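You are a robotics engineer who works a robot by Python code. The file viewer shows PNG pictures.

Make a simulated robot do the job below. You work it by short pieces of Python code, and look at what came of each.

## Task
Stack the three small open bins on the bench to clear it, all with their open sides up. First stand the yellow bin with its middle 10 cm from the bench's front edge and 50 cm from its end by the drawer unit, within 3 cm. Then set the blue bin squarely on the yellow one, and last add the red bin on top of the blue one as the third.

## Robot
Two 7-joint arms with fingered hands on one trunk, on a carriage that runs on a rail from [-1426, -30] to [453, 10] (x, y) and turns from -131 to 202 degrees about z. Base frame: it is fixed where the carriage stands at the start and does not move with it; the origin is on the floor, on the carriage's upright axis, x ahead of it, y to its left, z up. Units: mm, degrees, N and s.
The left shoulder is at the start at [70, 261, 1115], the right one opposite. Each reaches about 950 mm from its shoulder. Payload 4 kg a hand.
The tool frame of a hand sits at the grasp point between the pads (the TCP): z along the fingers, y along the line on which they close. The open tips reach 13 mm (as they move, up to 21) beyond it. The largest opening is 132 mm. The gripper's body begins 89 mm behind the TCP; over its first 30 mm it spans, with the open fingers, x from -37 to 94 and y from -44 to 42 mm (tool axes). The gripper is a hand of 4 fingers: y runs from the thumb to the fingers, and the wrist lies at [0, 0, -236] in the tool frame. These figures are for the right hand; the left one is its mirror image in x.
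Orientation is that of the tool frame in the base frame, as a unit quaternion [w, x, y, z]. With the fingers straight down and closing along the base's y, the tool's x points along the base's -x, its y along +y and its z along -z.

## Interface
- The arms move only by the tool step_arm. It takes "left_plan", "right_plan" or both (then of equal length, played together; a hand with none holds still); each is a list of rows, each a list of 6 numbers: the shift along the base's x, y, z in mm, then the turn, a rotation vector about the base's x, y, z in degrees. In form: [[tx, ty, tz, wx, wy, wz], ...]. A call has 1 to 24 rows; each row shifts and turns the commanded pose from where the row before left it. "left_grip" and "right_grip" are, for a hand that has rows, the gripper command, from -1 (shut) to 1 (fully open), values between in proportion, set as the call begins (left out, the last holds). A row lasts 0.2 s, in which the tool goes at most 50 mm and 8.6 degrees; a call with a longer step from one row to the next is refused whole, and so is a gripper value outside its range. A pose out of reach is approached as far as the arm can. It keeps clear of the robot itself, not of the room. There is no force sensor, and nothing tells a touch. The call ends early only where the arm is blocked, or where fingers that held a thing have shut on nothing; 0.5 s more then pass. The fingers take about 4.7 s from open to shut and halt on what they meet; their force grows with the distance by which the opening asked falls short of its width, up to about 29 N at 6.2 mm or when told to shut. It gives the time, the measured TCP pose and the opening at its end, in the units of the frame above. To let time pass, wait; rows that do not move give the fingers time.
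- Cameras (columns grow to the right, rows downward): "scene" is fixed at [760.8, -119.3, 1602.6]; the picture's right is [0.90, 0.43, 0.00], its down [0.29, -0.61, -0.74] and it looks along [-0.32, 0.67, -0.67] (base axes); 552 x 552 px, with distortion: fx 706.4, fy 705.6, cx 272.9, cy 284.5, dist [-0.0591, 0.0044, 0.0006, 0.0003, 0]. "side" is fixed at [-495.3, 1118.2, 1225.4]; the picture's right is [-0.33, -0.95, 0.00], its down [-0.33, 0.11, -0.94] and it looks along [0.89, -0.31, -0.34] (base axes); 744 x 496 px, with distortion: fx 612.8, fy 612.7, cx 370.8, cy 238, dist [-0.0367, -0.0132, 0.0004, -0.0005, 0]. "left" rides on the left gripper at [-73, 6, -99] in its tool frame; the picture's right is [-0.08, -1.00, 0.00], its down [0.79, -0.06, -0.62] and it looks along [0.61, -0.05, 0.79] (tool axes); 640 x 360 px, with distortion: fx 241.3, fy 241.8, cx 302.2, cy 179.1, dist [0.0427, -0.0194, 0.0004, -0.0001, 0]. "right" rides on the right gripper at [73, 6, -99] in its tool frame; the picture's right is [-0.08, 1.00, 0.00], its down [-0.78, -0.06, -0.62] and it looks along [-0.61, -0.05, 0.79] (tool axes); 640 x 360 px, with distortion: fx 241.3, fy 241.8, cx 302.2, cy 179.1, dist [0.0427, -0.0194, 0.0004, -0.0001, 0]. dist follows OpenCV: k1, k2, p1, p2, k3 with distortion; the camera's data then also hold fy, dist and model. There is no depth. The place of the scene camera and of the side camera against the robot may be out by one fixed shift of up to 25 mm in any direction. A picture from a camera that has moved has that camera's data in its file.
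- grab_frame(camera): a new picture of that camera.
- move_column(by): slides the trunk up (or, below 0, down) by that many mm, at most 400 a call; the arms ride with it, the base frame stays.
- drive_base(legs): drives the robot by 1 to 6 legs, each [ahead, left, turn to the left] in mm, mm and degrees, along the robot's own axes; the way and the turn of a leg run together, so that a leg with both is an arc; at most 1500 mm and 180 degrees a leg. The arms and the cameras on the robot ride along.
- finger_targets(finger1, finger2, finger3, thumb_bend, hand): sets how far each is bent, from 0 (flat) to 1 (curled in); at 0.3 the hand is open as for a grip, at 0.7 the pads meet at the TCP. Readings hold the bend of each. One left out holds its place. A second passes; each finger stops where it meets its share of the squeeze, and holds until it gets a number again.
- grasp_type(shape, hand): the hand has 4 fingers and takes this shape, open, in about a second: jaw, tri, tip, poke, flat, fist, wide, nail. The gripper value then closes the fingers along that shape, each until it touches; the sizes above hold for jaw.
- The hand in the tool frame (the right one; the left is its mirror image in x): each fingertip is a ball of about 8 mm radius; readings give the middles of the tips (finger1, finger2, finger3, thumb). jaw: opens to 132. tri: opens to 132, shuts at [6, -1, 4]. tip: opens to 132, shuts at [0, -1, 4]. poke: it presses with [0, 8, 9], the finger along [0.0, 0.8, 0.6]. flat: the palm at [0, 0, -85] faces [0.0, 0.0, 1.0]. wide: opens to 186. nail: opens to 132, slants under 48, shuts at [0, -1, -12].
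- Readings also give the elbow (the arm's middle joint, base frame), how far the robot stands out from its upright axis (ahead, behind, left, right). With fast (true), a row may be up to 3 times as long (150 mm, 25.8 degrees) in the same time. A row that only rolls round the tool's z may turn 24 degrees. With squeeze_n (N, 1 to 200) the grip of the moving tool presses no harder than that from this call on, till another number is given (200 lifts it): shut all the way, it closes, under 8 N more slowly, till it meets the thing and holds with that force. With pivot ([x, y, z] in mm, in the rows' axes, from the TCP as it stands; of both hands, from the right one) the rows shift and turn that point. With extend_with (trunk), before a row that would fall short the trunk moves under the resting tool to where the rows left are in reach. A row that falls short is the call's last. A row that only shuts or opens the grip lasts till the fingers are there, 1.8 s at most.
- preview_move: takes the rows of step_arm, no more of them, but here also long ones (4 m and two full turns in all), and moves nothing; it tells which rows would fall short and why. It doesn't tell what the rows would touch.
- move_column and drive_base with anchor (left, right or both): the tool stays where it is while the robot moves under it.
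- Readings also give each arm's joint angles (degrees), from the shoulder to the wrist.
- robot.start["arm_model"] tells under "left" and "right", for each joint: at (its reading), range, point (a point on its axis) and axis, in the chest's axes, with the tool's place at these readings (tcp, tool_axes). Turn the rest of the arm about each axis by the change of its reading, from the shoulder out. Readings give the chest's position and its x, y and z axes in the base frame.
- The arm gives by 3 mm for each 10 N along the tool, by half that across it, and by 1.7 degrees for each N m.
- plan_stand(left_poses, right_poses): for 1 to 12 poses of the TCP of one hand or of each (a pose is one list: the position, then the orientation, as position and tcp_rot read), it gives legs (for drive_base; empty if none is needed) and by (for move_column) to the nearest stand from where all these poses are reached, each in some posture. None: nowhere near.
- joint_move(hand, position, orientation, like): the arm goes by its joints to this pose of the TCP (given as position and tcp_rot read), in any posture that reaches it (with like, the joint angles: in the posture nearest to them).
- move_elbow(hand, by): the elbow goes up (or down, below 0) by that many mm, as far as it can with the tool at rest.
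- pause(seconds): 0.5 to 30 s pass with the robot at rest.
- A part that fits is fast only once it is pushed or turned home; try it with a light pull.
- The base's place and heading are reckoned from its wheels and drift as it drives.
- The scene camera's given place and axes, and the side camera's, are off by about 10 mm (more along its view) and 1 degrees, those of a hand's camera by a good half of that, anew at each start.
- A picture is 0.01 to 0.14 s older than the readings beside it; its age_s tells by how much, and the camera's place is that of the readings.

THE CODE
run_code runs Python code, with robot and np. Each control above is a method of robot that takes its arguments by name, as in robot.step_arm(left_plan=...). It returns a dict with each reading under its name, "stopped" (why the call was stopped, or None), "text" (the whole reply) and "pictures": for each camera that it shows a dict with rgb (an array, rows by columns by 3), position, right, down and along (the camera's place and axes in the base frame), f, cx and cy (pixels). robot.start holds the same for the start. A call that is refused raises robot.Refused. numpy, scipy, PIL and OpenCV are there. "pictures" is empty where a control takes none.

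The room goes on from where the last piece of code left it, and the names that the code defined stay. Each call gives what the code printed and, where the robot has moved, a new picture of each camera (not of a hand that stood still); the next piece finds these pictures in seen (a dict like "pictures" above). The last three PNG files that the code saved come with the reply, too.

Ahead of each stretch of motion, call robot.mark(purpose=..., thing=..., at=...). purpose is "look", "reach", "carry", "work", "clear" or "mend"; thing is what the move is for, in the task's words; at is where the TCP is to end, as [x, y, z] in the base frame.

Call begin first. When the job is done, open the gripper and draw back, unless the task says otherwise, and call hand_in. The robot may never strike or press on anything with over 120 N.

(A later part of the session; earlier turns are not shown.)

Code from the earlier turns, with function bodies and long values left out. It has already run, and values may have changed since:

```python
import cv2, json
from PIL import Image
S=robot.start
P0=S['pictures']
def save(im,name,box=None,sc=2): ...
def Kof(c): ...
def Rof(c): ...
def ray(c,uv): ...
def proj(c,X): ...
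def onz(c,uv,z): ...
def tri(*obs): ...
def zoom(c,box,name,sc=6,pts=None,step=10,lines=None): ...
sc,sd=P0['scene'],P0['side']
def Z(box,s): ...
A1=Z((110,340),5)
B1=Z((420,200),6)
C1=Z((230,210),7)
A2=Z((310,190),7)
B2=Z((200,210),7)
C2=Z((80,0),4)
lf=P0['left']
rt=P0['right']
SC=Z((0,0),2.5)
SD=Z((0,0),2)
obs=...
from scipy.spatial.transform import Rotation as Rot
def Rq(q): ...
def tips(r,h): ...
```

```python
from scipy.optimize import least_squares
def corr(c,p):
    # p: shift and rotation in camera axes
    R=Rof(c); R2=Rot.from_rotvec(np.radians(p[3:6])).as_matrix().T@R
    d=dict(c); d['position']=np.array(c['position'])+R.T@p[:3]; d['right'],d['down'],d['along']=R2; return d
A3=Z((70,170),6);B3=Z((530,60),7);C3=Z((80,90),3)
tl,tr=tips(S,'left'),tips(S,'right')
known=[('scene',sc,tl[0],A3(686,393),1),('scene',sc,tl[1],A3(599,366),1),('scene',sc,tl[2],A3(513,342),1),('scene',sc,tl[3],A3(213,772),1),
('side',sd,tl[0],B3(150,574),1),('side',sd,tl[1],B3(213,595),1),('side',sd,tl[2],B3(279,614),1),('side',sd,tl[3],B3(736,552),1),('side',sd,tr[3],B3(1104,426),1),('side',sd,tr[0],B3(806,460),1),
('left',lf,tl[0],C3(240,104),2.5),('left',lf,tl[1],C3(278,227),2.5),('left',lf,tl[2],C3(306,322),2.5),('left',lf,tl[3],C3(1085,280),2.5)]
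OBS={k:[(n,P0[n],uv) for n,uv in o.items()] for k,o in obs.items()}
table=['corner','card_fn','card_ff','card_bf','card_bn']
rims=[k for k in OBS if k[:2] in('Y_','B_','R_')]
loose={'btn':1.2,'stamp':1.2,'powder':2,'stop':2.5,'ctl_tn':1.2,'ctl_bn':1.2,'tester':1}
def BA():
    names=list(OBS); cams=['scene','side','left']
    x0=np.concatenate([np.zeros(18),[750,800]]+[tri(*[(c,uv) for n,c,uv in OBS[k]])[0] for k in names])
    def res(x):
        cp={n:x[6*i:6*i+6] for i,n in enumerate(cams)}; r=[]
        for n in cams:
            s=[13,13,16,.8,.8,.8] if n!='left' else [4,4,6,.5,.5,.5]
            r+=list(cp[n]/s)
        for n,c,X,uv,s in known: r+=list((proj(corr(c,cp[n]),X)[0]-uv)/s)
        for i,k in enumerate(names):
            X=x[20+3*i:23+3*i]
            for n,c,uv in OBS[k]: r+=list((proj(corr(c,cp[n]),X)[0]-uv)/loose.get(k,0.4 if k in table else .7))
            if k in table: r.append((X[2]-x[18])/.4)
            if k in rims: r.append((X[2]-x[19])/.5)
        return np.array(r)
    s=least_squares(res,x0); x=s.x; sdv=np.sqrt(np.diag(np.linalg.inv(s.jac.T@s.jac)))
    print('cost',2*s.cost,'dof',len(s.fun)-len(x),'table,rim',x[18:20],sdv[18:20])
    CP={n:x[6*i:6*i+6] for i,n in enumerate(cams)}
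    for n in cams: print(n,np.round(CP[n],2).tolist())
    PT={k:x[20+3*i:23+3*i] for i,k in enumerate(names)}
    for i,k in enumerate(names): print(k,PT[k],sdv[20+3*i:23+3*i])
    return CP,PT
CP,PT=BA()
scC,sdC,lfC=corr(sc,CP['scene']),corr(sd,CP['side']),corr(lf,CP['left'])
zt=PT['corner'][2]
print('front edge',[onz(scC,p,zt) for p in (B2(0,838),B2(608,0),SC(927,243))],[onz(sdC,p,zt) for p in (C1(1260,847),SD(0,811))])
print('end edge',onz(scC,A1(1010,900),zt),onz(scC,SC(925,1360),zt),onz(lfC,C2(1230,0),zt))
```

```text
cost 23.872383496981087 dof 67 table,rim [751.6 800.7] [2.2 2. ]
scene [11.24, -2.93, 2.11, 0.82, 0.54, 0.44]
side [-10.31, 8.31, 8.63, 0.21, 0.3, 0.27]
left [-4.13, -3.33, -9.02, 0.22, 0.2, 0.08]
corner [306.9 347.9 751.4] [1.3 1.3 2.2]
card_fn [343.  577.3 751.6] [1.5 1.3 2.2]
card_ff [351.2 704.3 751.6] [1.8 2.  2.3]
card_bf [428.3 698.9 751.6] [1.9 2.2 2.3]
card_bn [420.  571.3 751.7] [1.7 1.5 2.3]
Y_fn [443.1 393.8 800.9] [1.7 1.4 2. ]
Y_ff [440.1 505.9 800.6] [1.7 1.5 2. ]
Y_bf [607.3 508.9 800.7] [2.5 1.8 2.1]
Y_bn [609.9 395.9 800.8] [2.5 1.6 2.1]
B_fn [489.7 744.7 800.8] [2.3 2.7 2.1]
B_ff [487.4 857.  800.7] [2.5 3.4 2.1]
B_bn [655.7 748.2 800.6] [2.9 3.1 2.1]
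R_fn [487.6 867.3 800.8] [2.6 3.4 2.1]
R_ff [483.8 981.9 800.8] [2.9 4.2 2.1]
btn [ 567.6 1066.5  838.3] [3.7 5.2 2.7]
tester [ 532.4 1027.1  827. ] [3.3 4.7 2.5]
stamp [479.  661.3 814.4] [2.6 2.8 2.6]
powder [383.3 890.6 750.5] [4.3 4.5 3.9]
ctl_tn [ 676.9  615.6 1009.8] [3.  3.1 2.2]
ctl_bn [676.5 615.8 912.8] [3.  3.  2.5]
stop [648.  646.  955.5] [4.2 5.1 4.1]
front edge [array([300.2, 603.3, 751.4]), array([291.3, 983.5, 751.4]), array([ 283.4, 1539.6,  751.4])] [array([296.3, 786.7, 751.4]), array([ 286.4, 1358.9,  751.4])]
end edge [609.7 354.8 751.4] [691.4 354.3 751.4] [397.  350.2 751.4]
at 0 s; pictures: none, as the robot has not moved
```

```python
def qof(R):
    q=Rot.from_matrix(R).as_quat(); return [float(q[3]),float(q[0]),float(q[1]),float(q[2])]
def Rz(a): return Rot.from_euler('z',a,degrees=True).as_matrix()
RG=Rz(1.25)@np.diag([1.,-1,-1])
poses=[[525,396,782],[525,396,900],[389,795,782],[389,795,900],[568,748,782],[568,748,850],[565,871,782],[565,871,900]]
print(robot.plan_stand(left_poses=[p+qof(RG) for p in poses])['text'])
M=S['arm_model']['left']
def fk(q):
    T=np.eye(4);pts=[]
    for i in range(7):
        p=np.array(M['point'][i]);a=np.array(M['axis'][i]); pts.append(T[:3,:3]@p+T[:3,3])
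        R=Rot.from_rotvec(a/np.linalg.norm(a)*np.radians(q[i]-M['at'][i])).as_matrix()
        Ti=np.eye(4);Ti[:3,:3]=R;Ti[:3,3]=p-R@p;T=T@Ti
    return T[:3,:3]@M['tcp']+T[:3,3],T[:3,:3]@np.array(M['tool_axes']).T,np.array(pts)
def ik(p,R,q0,chest):
    lo,hi=np.array(M['range']).T
    f=lambda q:(lambda t:np.concatenate([t[0]+chest-p,5*np.degrees(Rot.from_matrix(t[1]@R.T).as_rotvec()),.02*(q-q0)]))(fk(q))
    s=least_squares(f,np.clip(q0,lo+1,hi-1),bounds=(lo,hi)); return s.x,np.linalg.norm(s.fun[:6])
for bx in (205,250):
  for sgn in (1,-1):
    q=np.array(M['at']);ch=np.array([bx,bx*.021,1114.7])
    for a in np.linspace(0,sgn*180+1.25,7): q,e=ik(np.array([525,400,960]),Rz(a)@Rq(S['left_tcp_rot']),q,ch)
    print(bx,sgn,q,round(e,1))
    if e<2:
        for p in poses:
            q,e=ik(np.array(p),RG,q,ch); print('  ',p,q,round(e,1),fk(q)[2][3]+ch)
print('conveyor end',tri((sdC,B1(1143,72)),(rt,(346,108))), onz(sdC,SD(1008,314),850))
print('wall',onz(sdC,SD(1375,632),0),onz(rt,(140,178),0))
```

```text
legs: [[279.3, 5.9, 0.0]]
by: 0.0
205 1 [ 34.6  90.1 -19.  130.2 -79.8 101.7 132.5] 0.0
   [525, 396, 782] [  17.5   88.   -34.7  129.8 -102.7   78.1  133.3] 0.0 [ 308.9  637.  1093. ]
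   [525, 396, 900] [ 26.8  93.  -24.2 132.3 -86.3  90.2 132.3] 0.0 [ 297.6  638.1 1133.4]
   [389, 795, 782] [ 53.6 115.3 -96.2  78.1 -63.1  56.3  44.8] 0.0 [ 167.3  615.4 1189.7]
   [389, 795, 900] [ 48.5 123.4 -80.   80.2 -62.7  69.7  45.1] 0.0 [ 144.2  593.4 1237.4]
   [568, 748, 782] [ 50.   96.  -73.3  71.  -78.2  69.6  64.7] 0.0 [ 273.7  639.  1127.5]
   [568, 748, 850] [ 52.9  98.8 -66.1  72.9 -81.   79.4  65.7] 0.0 [ 259.6  637.9 1142.3]
   [565, 871, 782] [ 52.3  82.6 -66.9  31.4 -80.   78.7  38.1] 0.0 [ 342.9  631.1 1077.7]
   [565, 871, 900] [  70.2   85.5  -58.8   35.1 -100.3   95.3   39.9] 0.0 [ 332.9  634.7 1111.2]
205 -1 [  84.6   61.3  -62.8  144.   -76.   115.  -172. ] 137.1
250 1 [ 14.4 139.2 -29.1 138.7 -58.3  52.4 109.5] 0.0
   [525, 396, 782] [   0.8   99.8  -27.   136.5 -102.7   65.   138.1] 0.0 [ 347.3  635.8 1164.3]
   [525, 396, 900] [ 18.6 113.9 -27.8 139.4 -80.2  68.2 129.3] 0.0 [ 302.5  612.8 1254. ]
   [389, 795, 782] [  53.4  119.8 -100.9   80.6  -59.9   53.    39.9] 0.0 [ 189.   604.7 1204.5]
   [389, 795, 900] [ 47.5 128.6 -85.4  82.8 -58.4  65.7  39.5] 0.0 [ 168.3  576.8 1257.2]
   [568, 748, 782] [ 45.5 102.8 -76.1  77.3 -73.1  63.6  62.9] 0.0 [ 287.4  636.3 1157.3]
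   [568, 748, 850] [ 46.5 106.7 -68.3  79.2 -74.2  72.5  63.7] 0.0 [ 270.4  631.5 1177.6]
   [565, 871, 782] [ 43.9  91.1 -71.4  41.7 -68.2  72.7  38.7] 0.0 [ 342.8  639.3 1105.4]
   [565, 871, 900] [ 49.9  94.9 -53.2  43.9 -85.5  90.   41.3] 0.0 [ 326.7  639.6 1133.6]
250 -1 [  84.    62.2  -60.6  144.   -70.5  115.  -172. ] 126.6
conveyor end (array([692.1,  70.8, 752.4]), [1.7051562396983293, 1.7051562396983928]) [956.7 229.  850. ]
wall [1275.1 -947.3    0. ] [1324.8 -958.7    0. ]
at 0 s; pictures: scene, side
```

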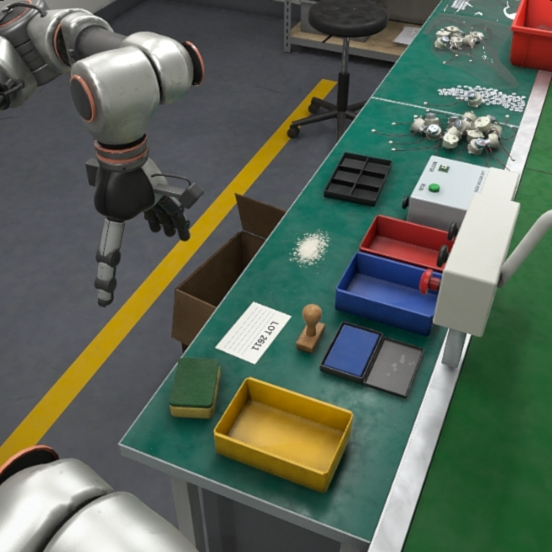

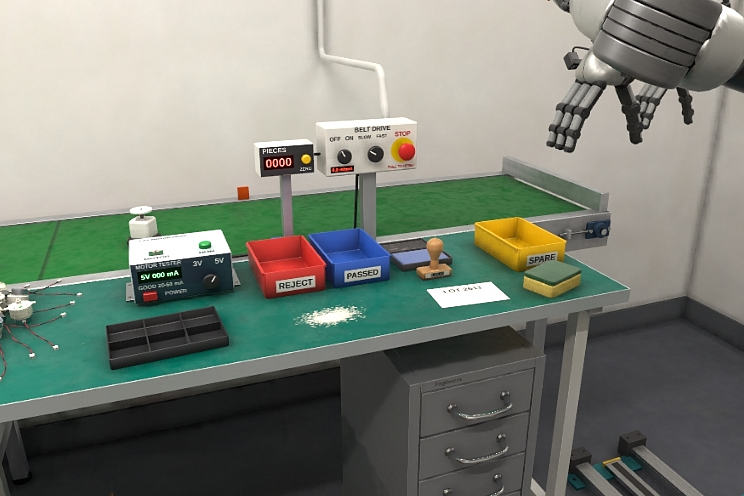

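```python
robot.mark(purpose='reach',thing='yellow bin',at=[560,453,1028])
r=robot.drive_base(legs=[[240,5,0]]); print(r['text'])
```

```text
time: 2.2
left_position: [566.4, 453.5, 1027.5]
left_tcp_rot: [0.0, -0.001, 1.0, 0.0]
left_opening: 131.8
left_shape: jaw
left_bend: [0.3, 0.3, 0.3, 0.3]
left_fingertips: [[-22.9, 74.0, 4.8], [0.5, 74.0, 4.9], [22.8, 74.8, 4.7], [0.0, -75.5, 5.3]]
left_joint angles: [35.7, 105.0, -18.3, 121.7, -69.9, 98.6, -63.7]
left_elbow: [289.3, 628.9, 1201.6]
right_position: [872.6, 19.7, 989.8]
right_tcp_rot: [0.0, -0.001, 1.0, 0.0]
right_opening: 131.8
right_shape: jaw
right_bend: [0.3, 0.3, 0.3, 0.3]
right_fingertips: [[22.9, 74.3, 5.3], [0.9, 74.3, 5.2], [-23.2, 73.8, 5.0], [0.1, -74.9, 3.4]]
right_joint angles: [87.0, 3.5, -66.8, 79.0, 82.1, -111.9, -16.7]
right_elbow: [692.5, -247.9, 1106.7]
trunk travel left (down, up): [-592.0, 348.0]
robot x, y, heading: [248.0, 4.3, 0.1]
stands out: [669.0, 1886.0, 701.0, 332.0]
chest position: [247.7, 5.7, 1115.5]
chest axes: [[1.0, 0.0016, -0.0007], [-0.0016, 1.0, -0.0003], [0.0007, 0.0003, 1.0]]
at 2 s; pictures: scene, right, left, side
```

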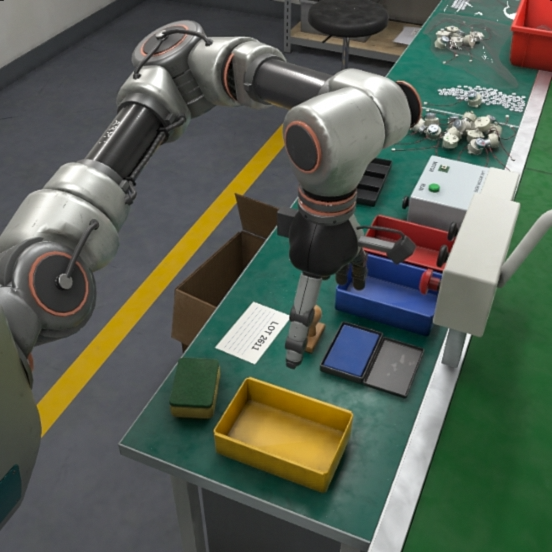

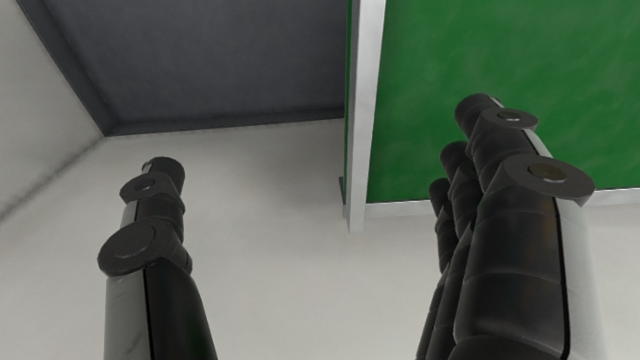

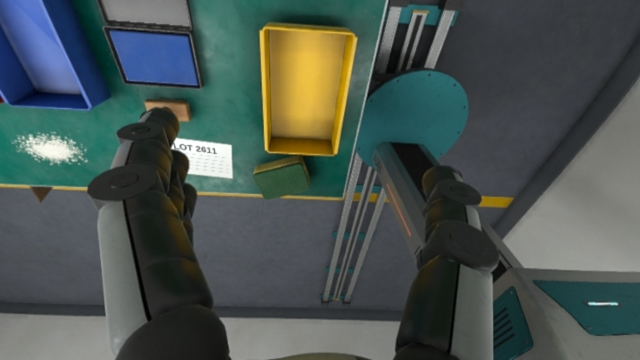

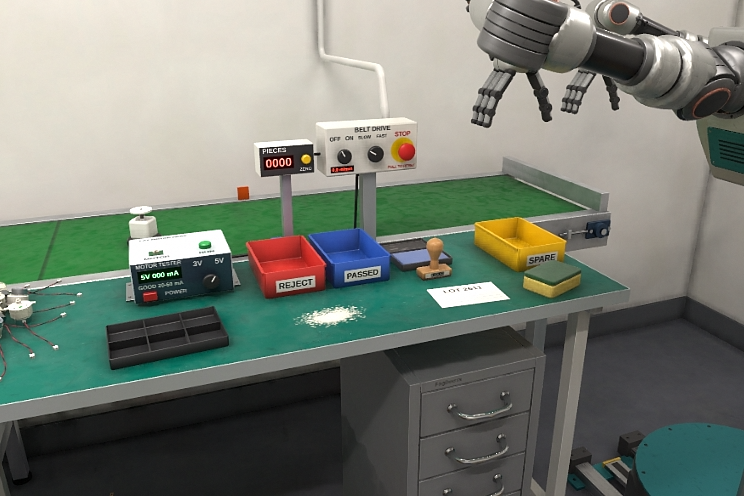

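```python
P1=dict(seen); R1=r; cur=r
l1=corr(P1['left'],CP['left'])
zoom(l1,(160,0,400,220),'a.png',5,pts=proj(l1,list(PT.values())))
zoom(l1,(0,0,220,200),'b.png',5,pts=proj(l1,list(PT.values())))
s1=corr(P1['side'],CP['side'])
zoom(s1,(450,40,640,140),'c.png',7,pts=proj(s1,np.vstack([tips(r,'left'),tips(r,'right')])))
def path_rows(p0,R0,way,rv=(0,0,0),step=35,rstep=8.3,n=None,rfrac=1.0,blend=30,ease=True):
    pts=[np.array(p0,float)]+[np.array(w,float) for w in way]
    dense=[pts[0]]
    for i in range(1,len(pts)-1):
        a,b,c=pts[i-1],pts[i],pts[i+1]; la,lc=np.linalg.norm(b-a),np.linalg.norm(c-b)
        d=min(blend,la/2,lc/2); A=b+(a-b)/la*d; C=b+(c-b)/lc*d
        dense+=[(1-t)**2*A+2*t*(1-t)*b+t*t*C for t in np.linspace(0,1,12)]
    dense=np.array(dense+[pts[-1]]); s=np.r_[0,np.cumsum(np.linalg.norm(np.diff(dense,axis=0),axis=1))]
    rv=np.array(rv,float)
    if n is None: n=int(max(np.ceil(s[-1]/step)+(2 if ease else 0),np.ceil(np.linalg.norm(rv)/rstep/rfrac),1))
    w=np.ones(n)
    if ease and n>=4: w[0]=w[-1]=.35; w[1]=w[-2]=.7
    u=np.r_[0,np.cumsum(w)]/w.sum()*s[-1]
    Pp=np.stack([np.interp(u,s,dense[:,k]) for k in range(3)],1)
    m=max(1,int(round(n*rfrac)))
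    return [[float(v) for v in np.r_[Pp[i+1]-Pp[i],rv/m if i<m else np.zeros(3)]] for i in range(n)]
rows=path_rows(r['left_position'],None,[[527,399,860]],rv=(0,0,181.15))
print(len(rows)); print(robot.preview_move(left_plan=rows)['text'])
```

```text
22
every row is in reach
left fingertips at the last pose, as now bent (base frame): [[504.0, 325.0, 855.0], [527.0, 326.0, 855.0], [550.0, 326.0, 855.0], [524.0, 476.0, 856.0]]
at 2 s; pictures: scene, side, a.png, b.png, c.png
```

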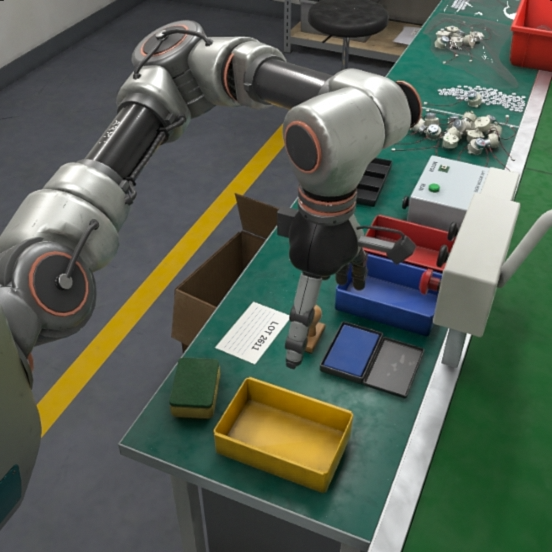

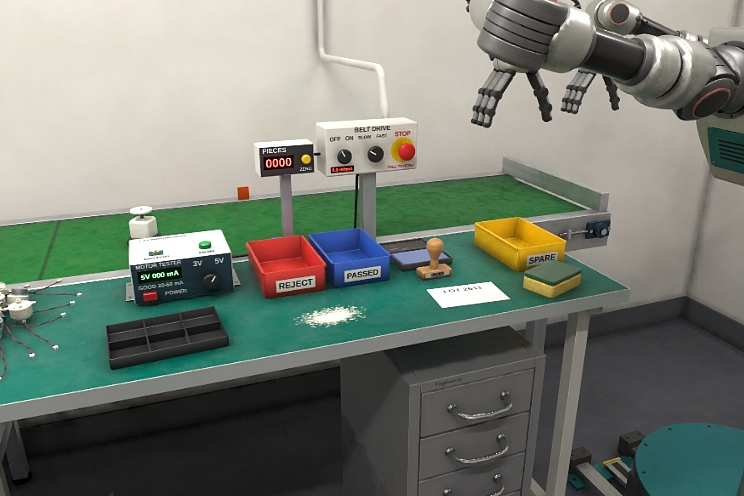

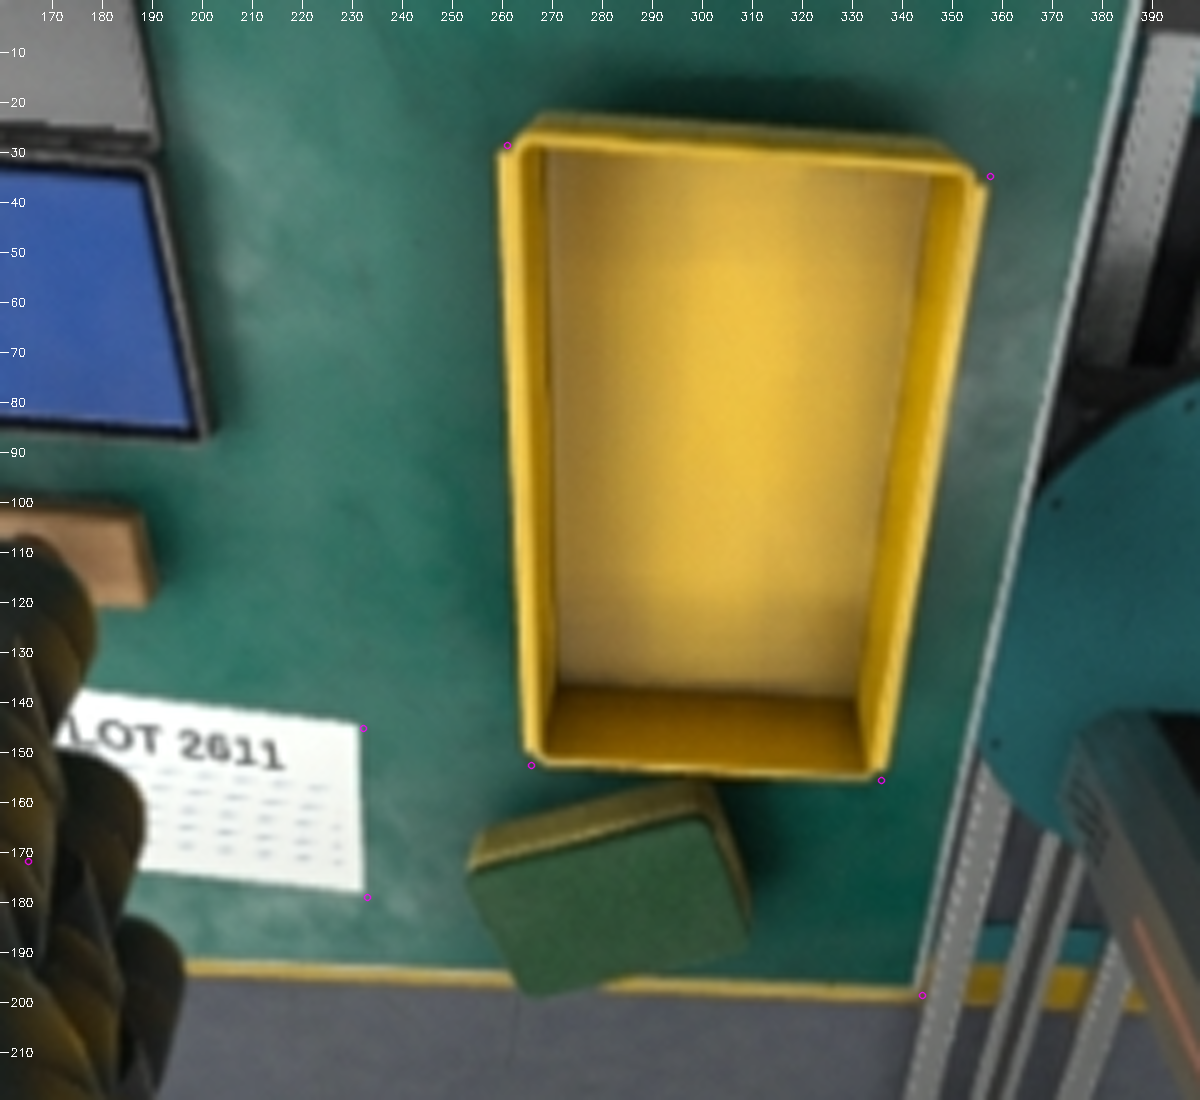

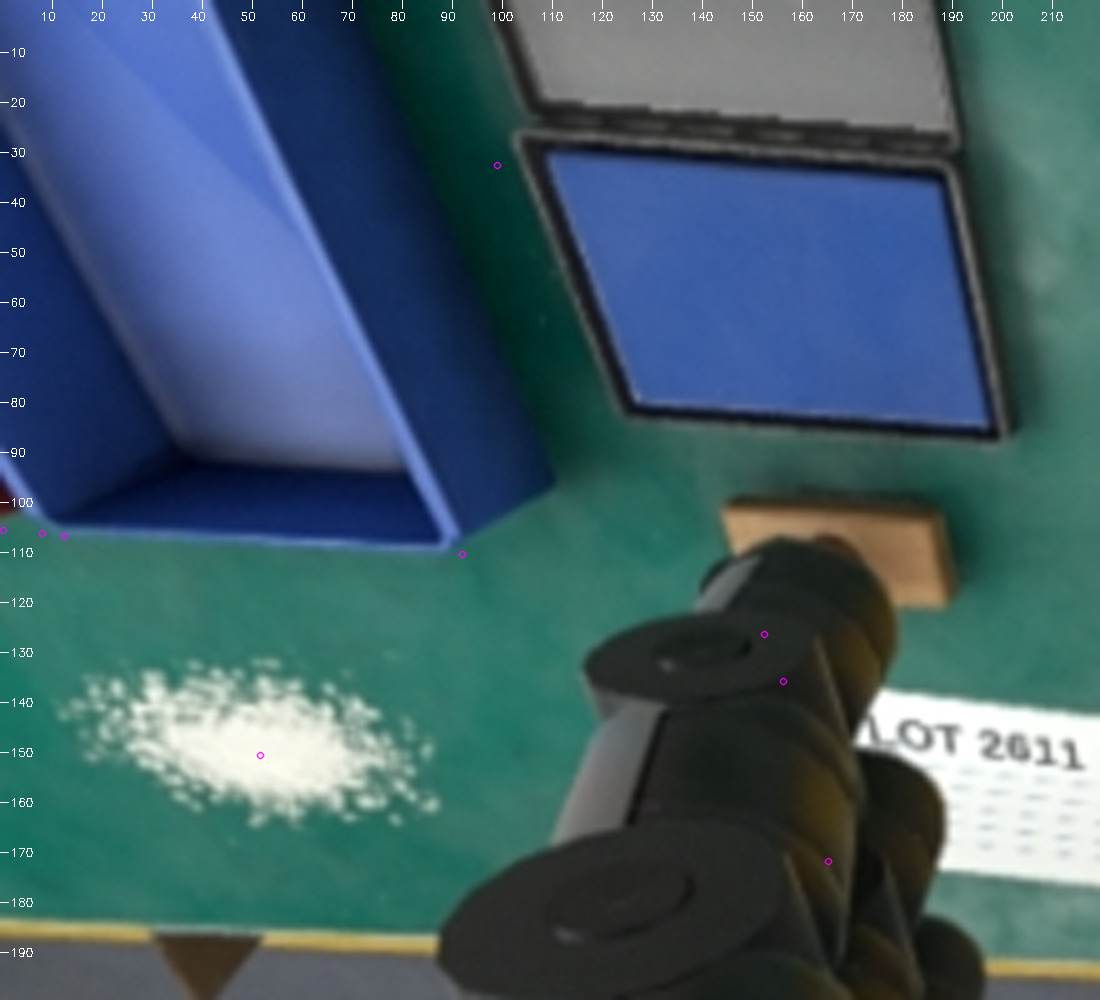

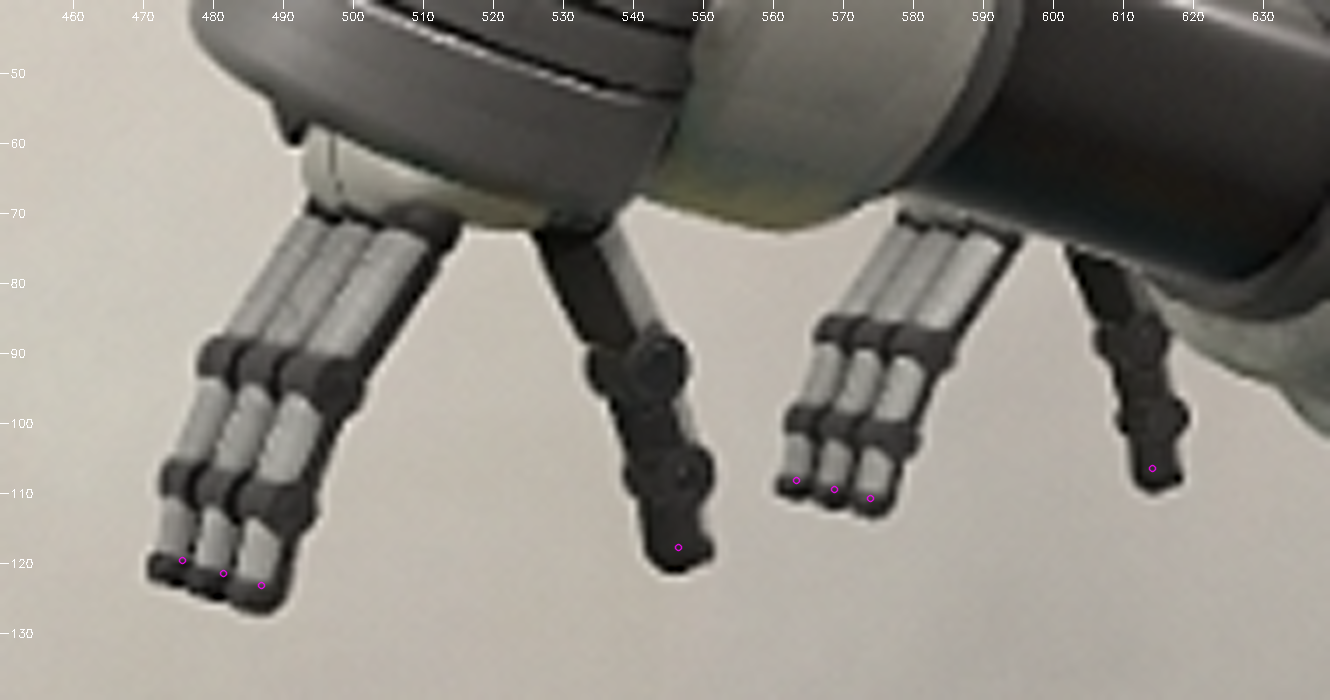

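```python
def brief(r):
    print('stopped:',r['stopped'],'t',r['time'])
    for k in ('left_position','left_tcp_rot','left_opening','left_bend','left_fingertips','left_joint angles','left_elbow','chest position'): print(k,r[k])
    print('rot vs RG',np.round(np.degrees(Rot.from_matrix(Rq(r['left_tcp_rot'])@RG.T).as_rotvec()),2).tolist())
g=lambda mm:-1+2*mm/132
robot.mark(purpose='reach',thing='yellow bin',at=[527,399,860])
r=robot.step_arm(left_plan=rows,left_grip=g(50)); brief(r)
```

```text
stopped: None t 7.1
left_position [524.6, 399.2, 860.5]
left_tcp_rot [0.001, 1.0, 0.012, 0.001]
left_opening 50.3
left_bend [0.55, 0.55, 0.55, 0.55]
left_fingertips [[-22.5, 33.0, 5.2], [0.1, 33.3, 4.4], [22.7, 33.3, 5.1], [-0.2, -34.9, 2.6]]
left_joint angles [9.4, 112.5, -27.0, 138.7, -86.9, 62.5, 131.9]
left_elbow [323.1, 617.3, 1245.5]
chest position [247.3, 5.4, 1115.7]
rot vs RG [-0.11, -0.12, 0.13]
at 7 s; pictures: scene, left, side
```

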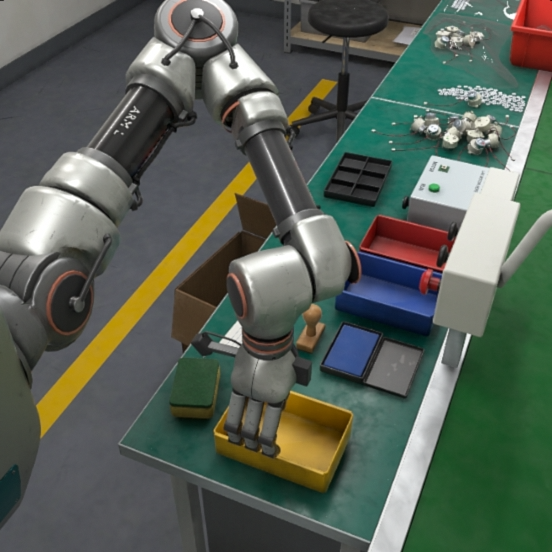

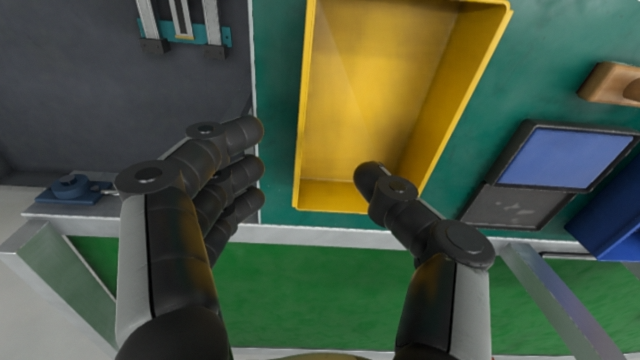

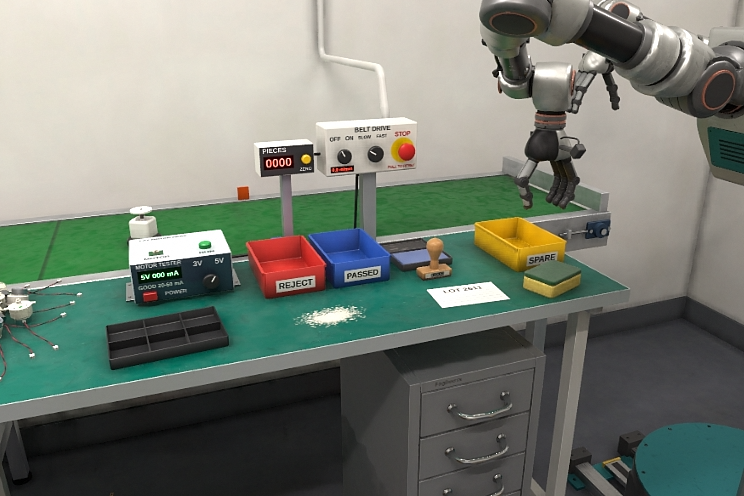

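```python
P2=dict(seen); R2=r
l2=corr(P2['left'],CP['left'])
DIM=dict(a=82.5,b=55,H=50,t=2.5,lip=2)
def binT(p): return Rot.from_rotvec(np.radians(p[3:6])).as_matrix(),np.array(p[:3],float)
def edges(D=None):
    D=D or DIM; a,b,H,t,lip=[D[k] for k in('a','b','H','t','lip')]; E={}
    for s,n in((-1,'n'),(1,'f')):
        E['ro_'+n]=([-a+4,s*(b+lip),H],[a-4,s*(b+lip),H]); E['ri_'+n]=([-a+5,s*(b-t),H],[a-5,s*(b-t),H])
        E['bo_'+n]=([-a+5,s*b,0],[a-5,s*b,0]); E['fl_'+n]=([-a+5,s*(b-t),t],[a-5,s*(b-t),t])
    for s,n in((-1,'F'),(1,'K')):
        E['ro_'+n]=([s*a,-b+5,H],[s*a,b-5,H]); E['ri_'+n]=([s*(a-t),-b+5,H],[s*(a-t),b-5,H])
        E['bo_'+n]=([s*a,-b+5,0],[s*a,b-5,0]); E['fl_'+n]=([s*(a-t),-b+5,t],[s*(a-t),b-5,t])
    return {k:np.array(v,float) for k,v in E.items()}
def wire(c,p,keys=None):
    R,t=binT(p); L=[]
    for k,e in edges().items():
        if (keys is None and k[:2] in('ro','bo')) or (keys and (k in keys or k[:2] in keys)):
            uv=proj(c,np.linspace(e[0],e[1],8)@R.T+t); L+=[(uv[i],uv[i+1]) for i in range(7) if np.abs(uv[i:i+2]).max()<1500]
    return L
pY=np.array([525,451,751,0,0,1.25])
zoom(l2,(270,0,530,230),'a.png',5,lines=wire(l2,pY,['ro','ri','fl']))
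zoom(l2,(270,0,530,230),'b.png',5)
s2=corr(P2['scene'],CP['scene'])
zoom(s2,(180,300,370,500),'c.png',5,pts=proj(s2,tips(r,'left')))
```

```text
at 7 s; pictures: a.png, b.png, c.png
```

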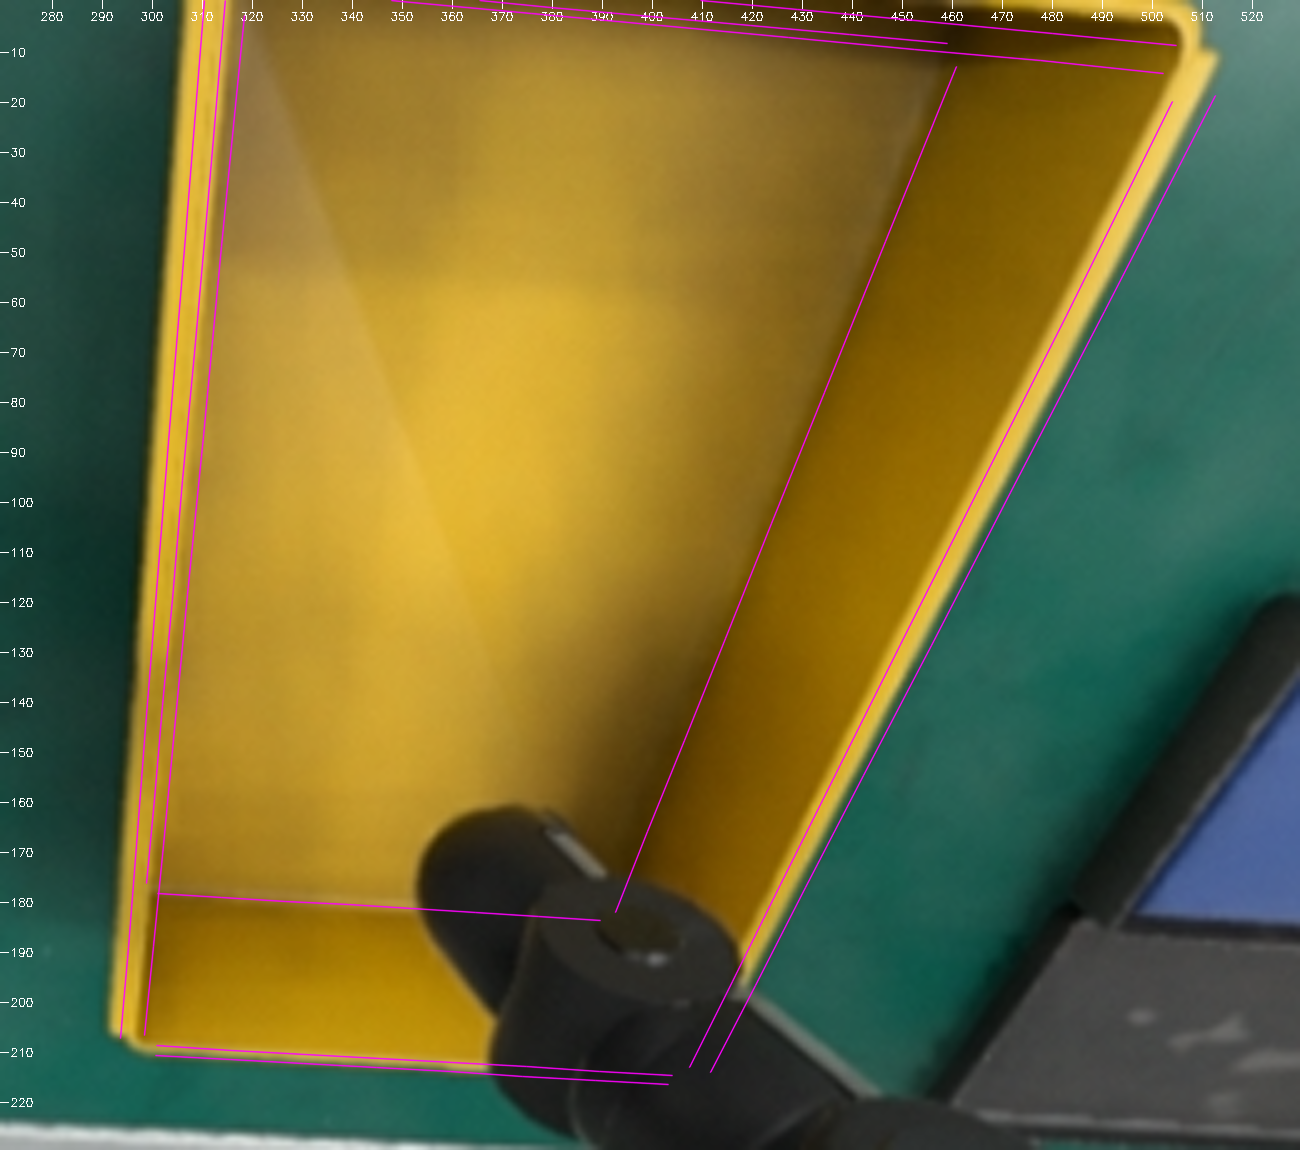

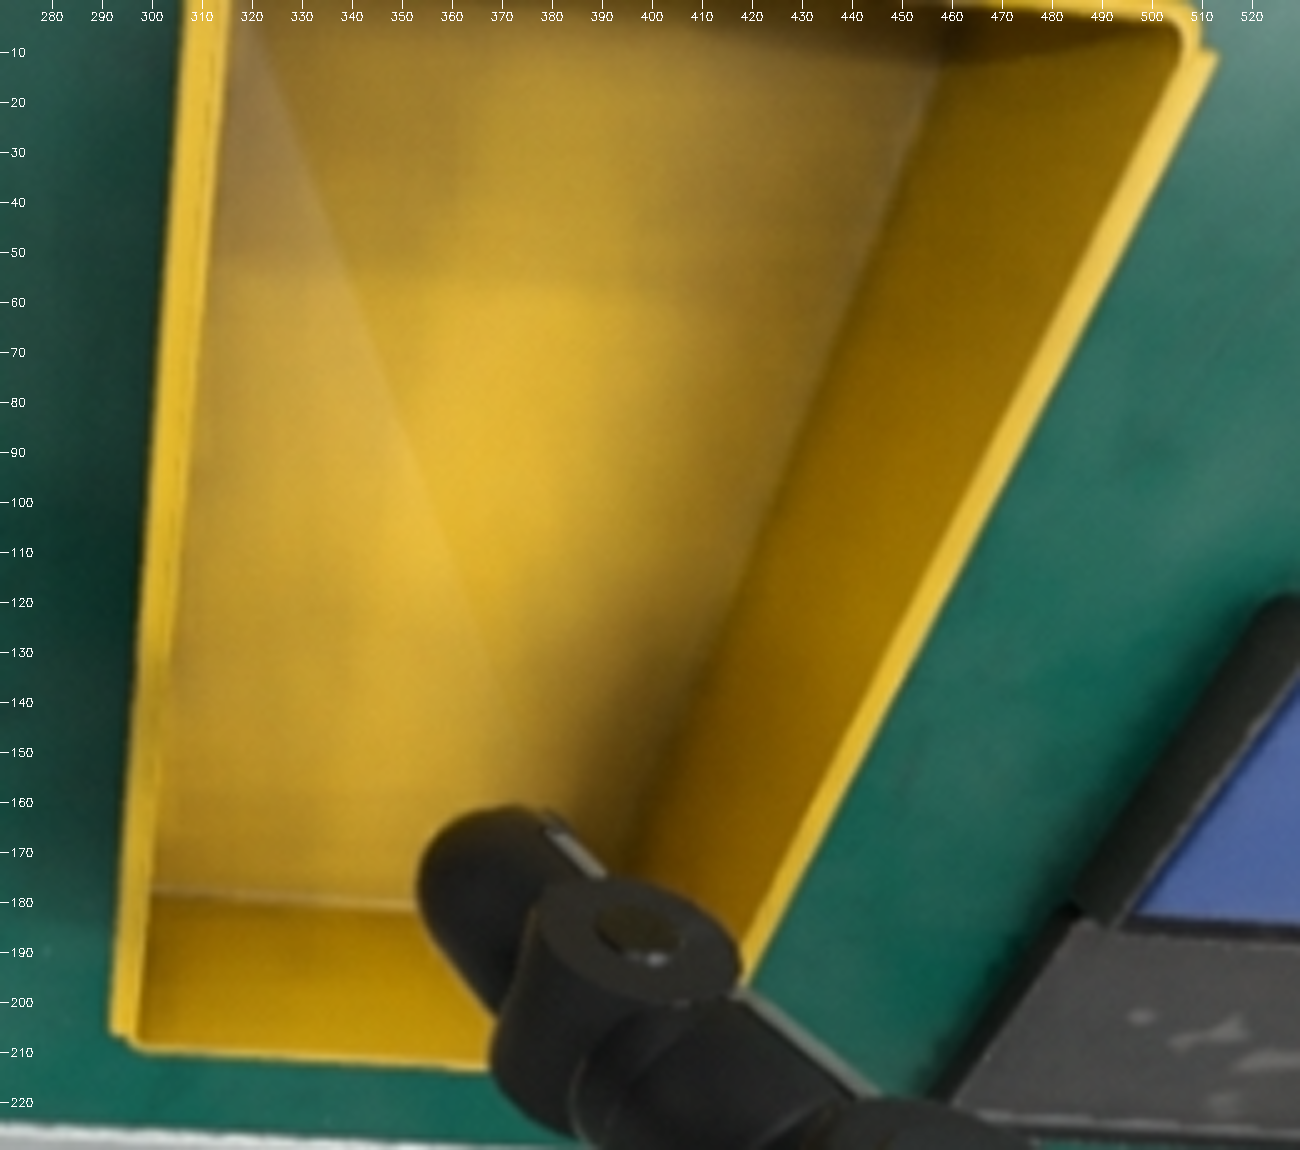

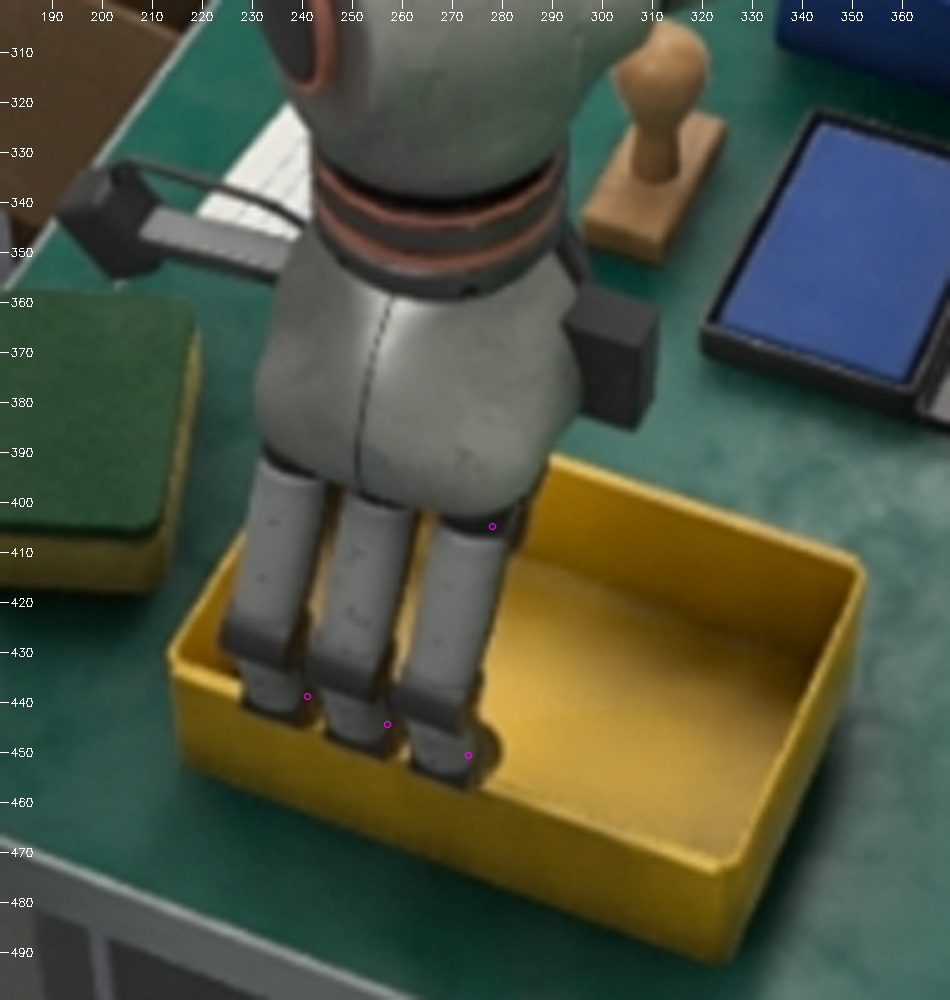

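```python
def go(way,rv=(0,0,0),grip=None,purpose=None,thing=None,sq=None,**k):
    global r
    rows=path_rows(r['left_position'],None,way,rv,**k)
    if purpose: robot.mark(purpose=purpose,thing=thing,at=[float(v) for v in way[-1]])
    kw={} if grip is None else {'left_grip':float(grip)}
    if sq: kw['squeeze_n']=sq
    r=robot.step_arm(left_plan=rows,**kw); brief(r); return r
def grip(v,n=1,**k):
    global r
    r=robot.step_arm(left_plan=[[0]*6]*n,left_grip=float(v),**k); brief(r); return r
go([[524,394.8,780]],purpose='reach',thing='yellow bin',step=22,grip=g(30))
grip(-1)
```

```text
stopped: None t 8.8
left_position [524.8, 394.6, 777.6]
left_tcp_rot [0.001, 1.0, 0.01, 0.002]
left_opening 30.2
left_bend [0.61, 0.61, 0.61, 0.61]
left_fingertips [[-23.0, 22.8, 4.9], [-0.4, 22.9, 5.4], [23.3, 23.4, 5.2], [0.2, -23.8, 3.4]]
left_joint angles [-0.6, 98.1, -25.3, 136.1, -103.4, 66.1, 138.1]
left_elbow [346.4, 637.8, 1157.6]
chest position [247.3, 5.4, 1115.7]
rot vs RG [-0.11, -0.23, -0.1]
stopped: None t 10.5
left_position [524.7, 394.8, 777.8]
left_tcp_rot [0.001, 1.0, 0.01, 0.002]
left_opening 0.0
left_bend [0.71, 0.71, 0.71, 0.7]
left_fingertips [[-22.8, 5.5, 5.3], [-0.4, 6.5, 5.2], [22.7, 6.3, 5.1], [0.3, -10.7, 4.4]]
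left_joint angles [-0.6, 98.2, -25.3, 136.1, -103.5, 66.2, 138.1]
left_elbow [346.4, 637.5, 1152.3]
chest position [247.3, 5.5, 1115.7]
rot vs RG [-0.11, -0.23, -0.1]
at 10 s; pictures: scene, left, side
```

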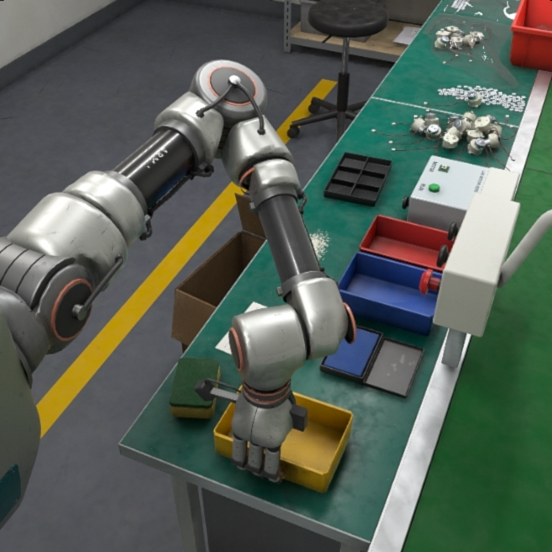

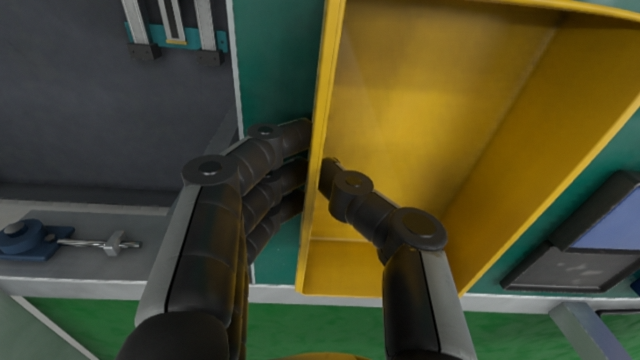

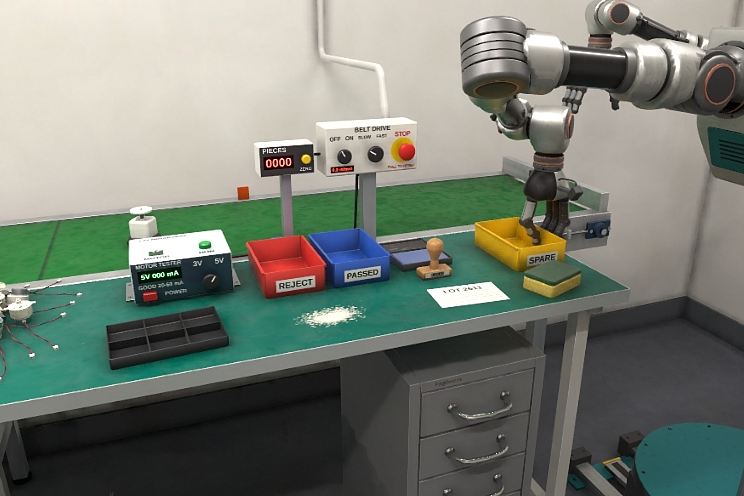

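```python
P3=dict(seen); R3=r
go([[524.7,394.8,830]],purpose='carry',thing='yellow bin',step=16)
```

```text
stopped: None t 12.1
left_position [525.9, 393.9, 832.0]
left_tcp_rot [0.001, 1.0, 0.01, 0.002]
left_opening 0.0
left_bend [0.71, 0.71, 0.71, 0.7]
left_fingertips [[-23.4, 5.4, 4.9], [0.0, 4.8, 4.9], [23.3, 4.8, 4.9], [0.8, -8.9, 2.7]]
left_joint angles [4.2, 107.6, -24.7, 138.2, -92.9, 63.4, 135.4]
left_elbow [338.0, 624.2, 1217.5]
chest position [247.4, 5.4, 1115.4]
rot vs RG [-0.11, -0.23, -0.1]
at 12 s; pictures: scene, left, side
```

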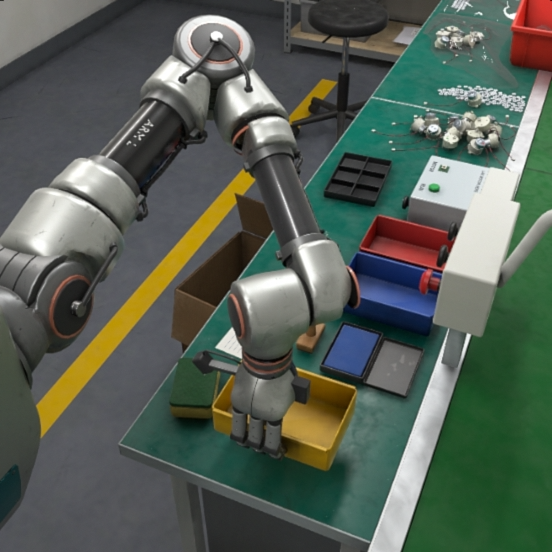

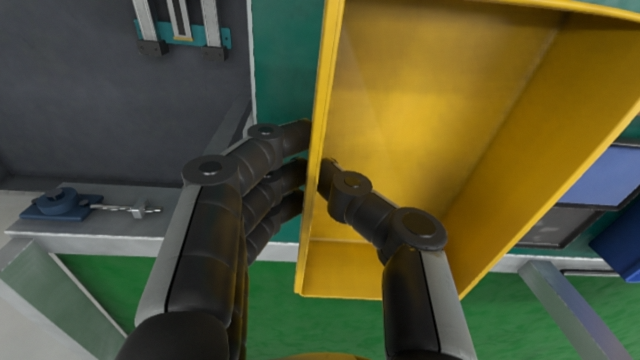

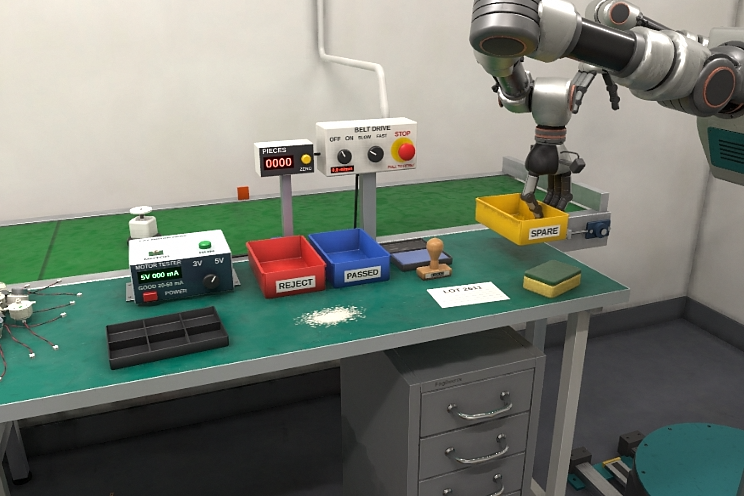

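```python
P4=dict(seen); R4=r
go([[495,440,892],[391,760,892],[391,794.5,835]],purpose='carry',thing='yellow bin',step=36,blend=45)
```

```text
stopped: None t 15.8
left_position [389.2, 794.7, 834.5]
left_tcp_rot [0.002, 1.0, 0.01, 0.001]
left_opening 0.0
left_bend [0.71, 0.71, 0.71, 0.7]
left_fingertips [[-23.4, 5.4, 4.9], [0.0, 4.8, 4.9], [23.3, 4.8, 4.9], [0.8, -8.9, 2.7]]
left_joint angles [50.4, 123.6, -93.1, 82.0, -59.8, 59.0, 40.1]
left_elbow [176.0, 594.9, 1229.9]
chest position [247.4, 5.6, 1115.6]
rot vs RG [-0.23, -0.12, -0.1]
at 16 s; pictures: scene, left, side
```

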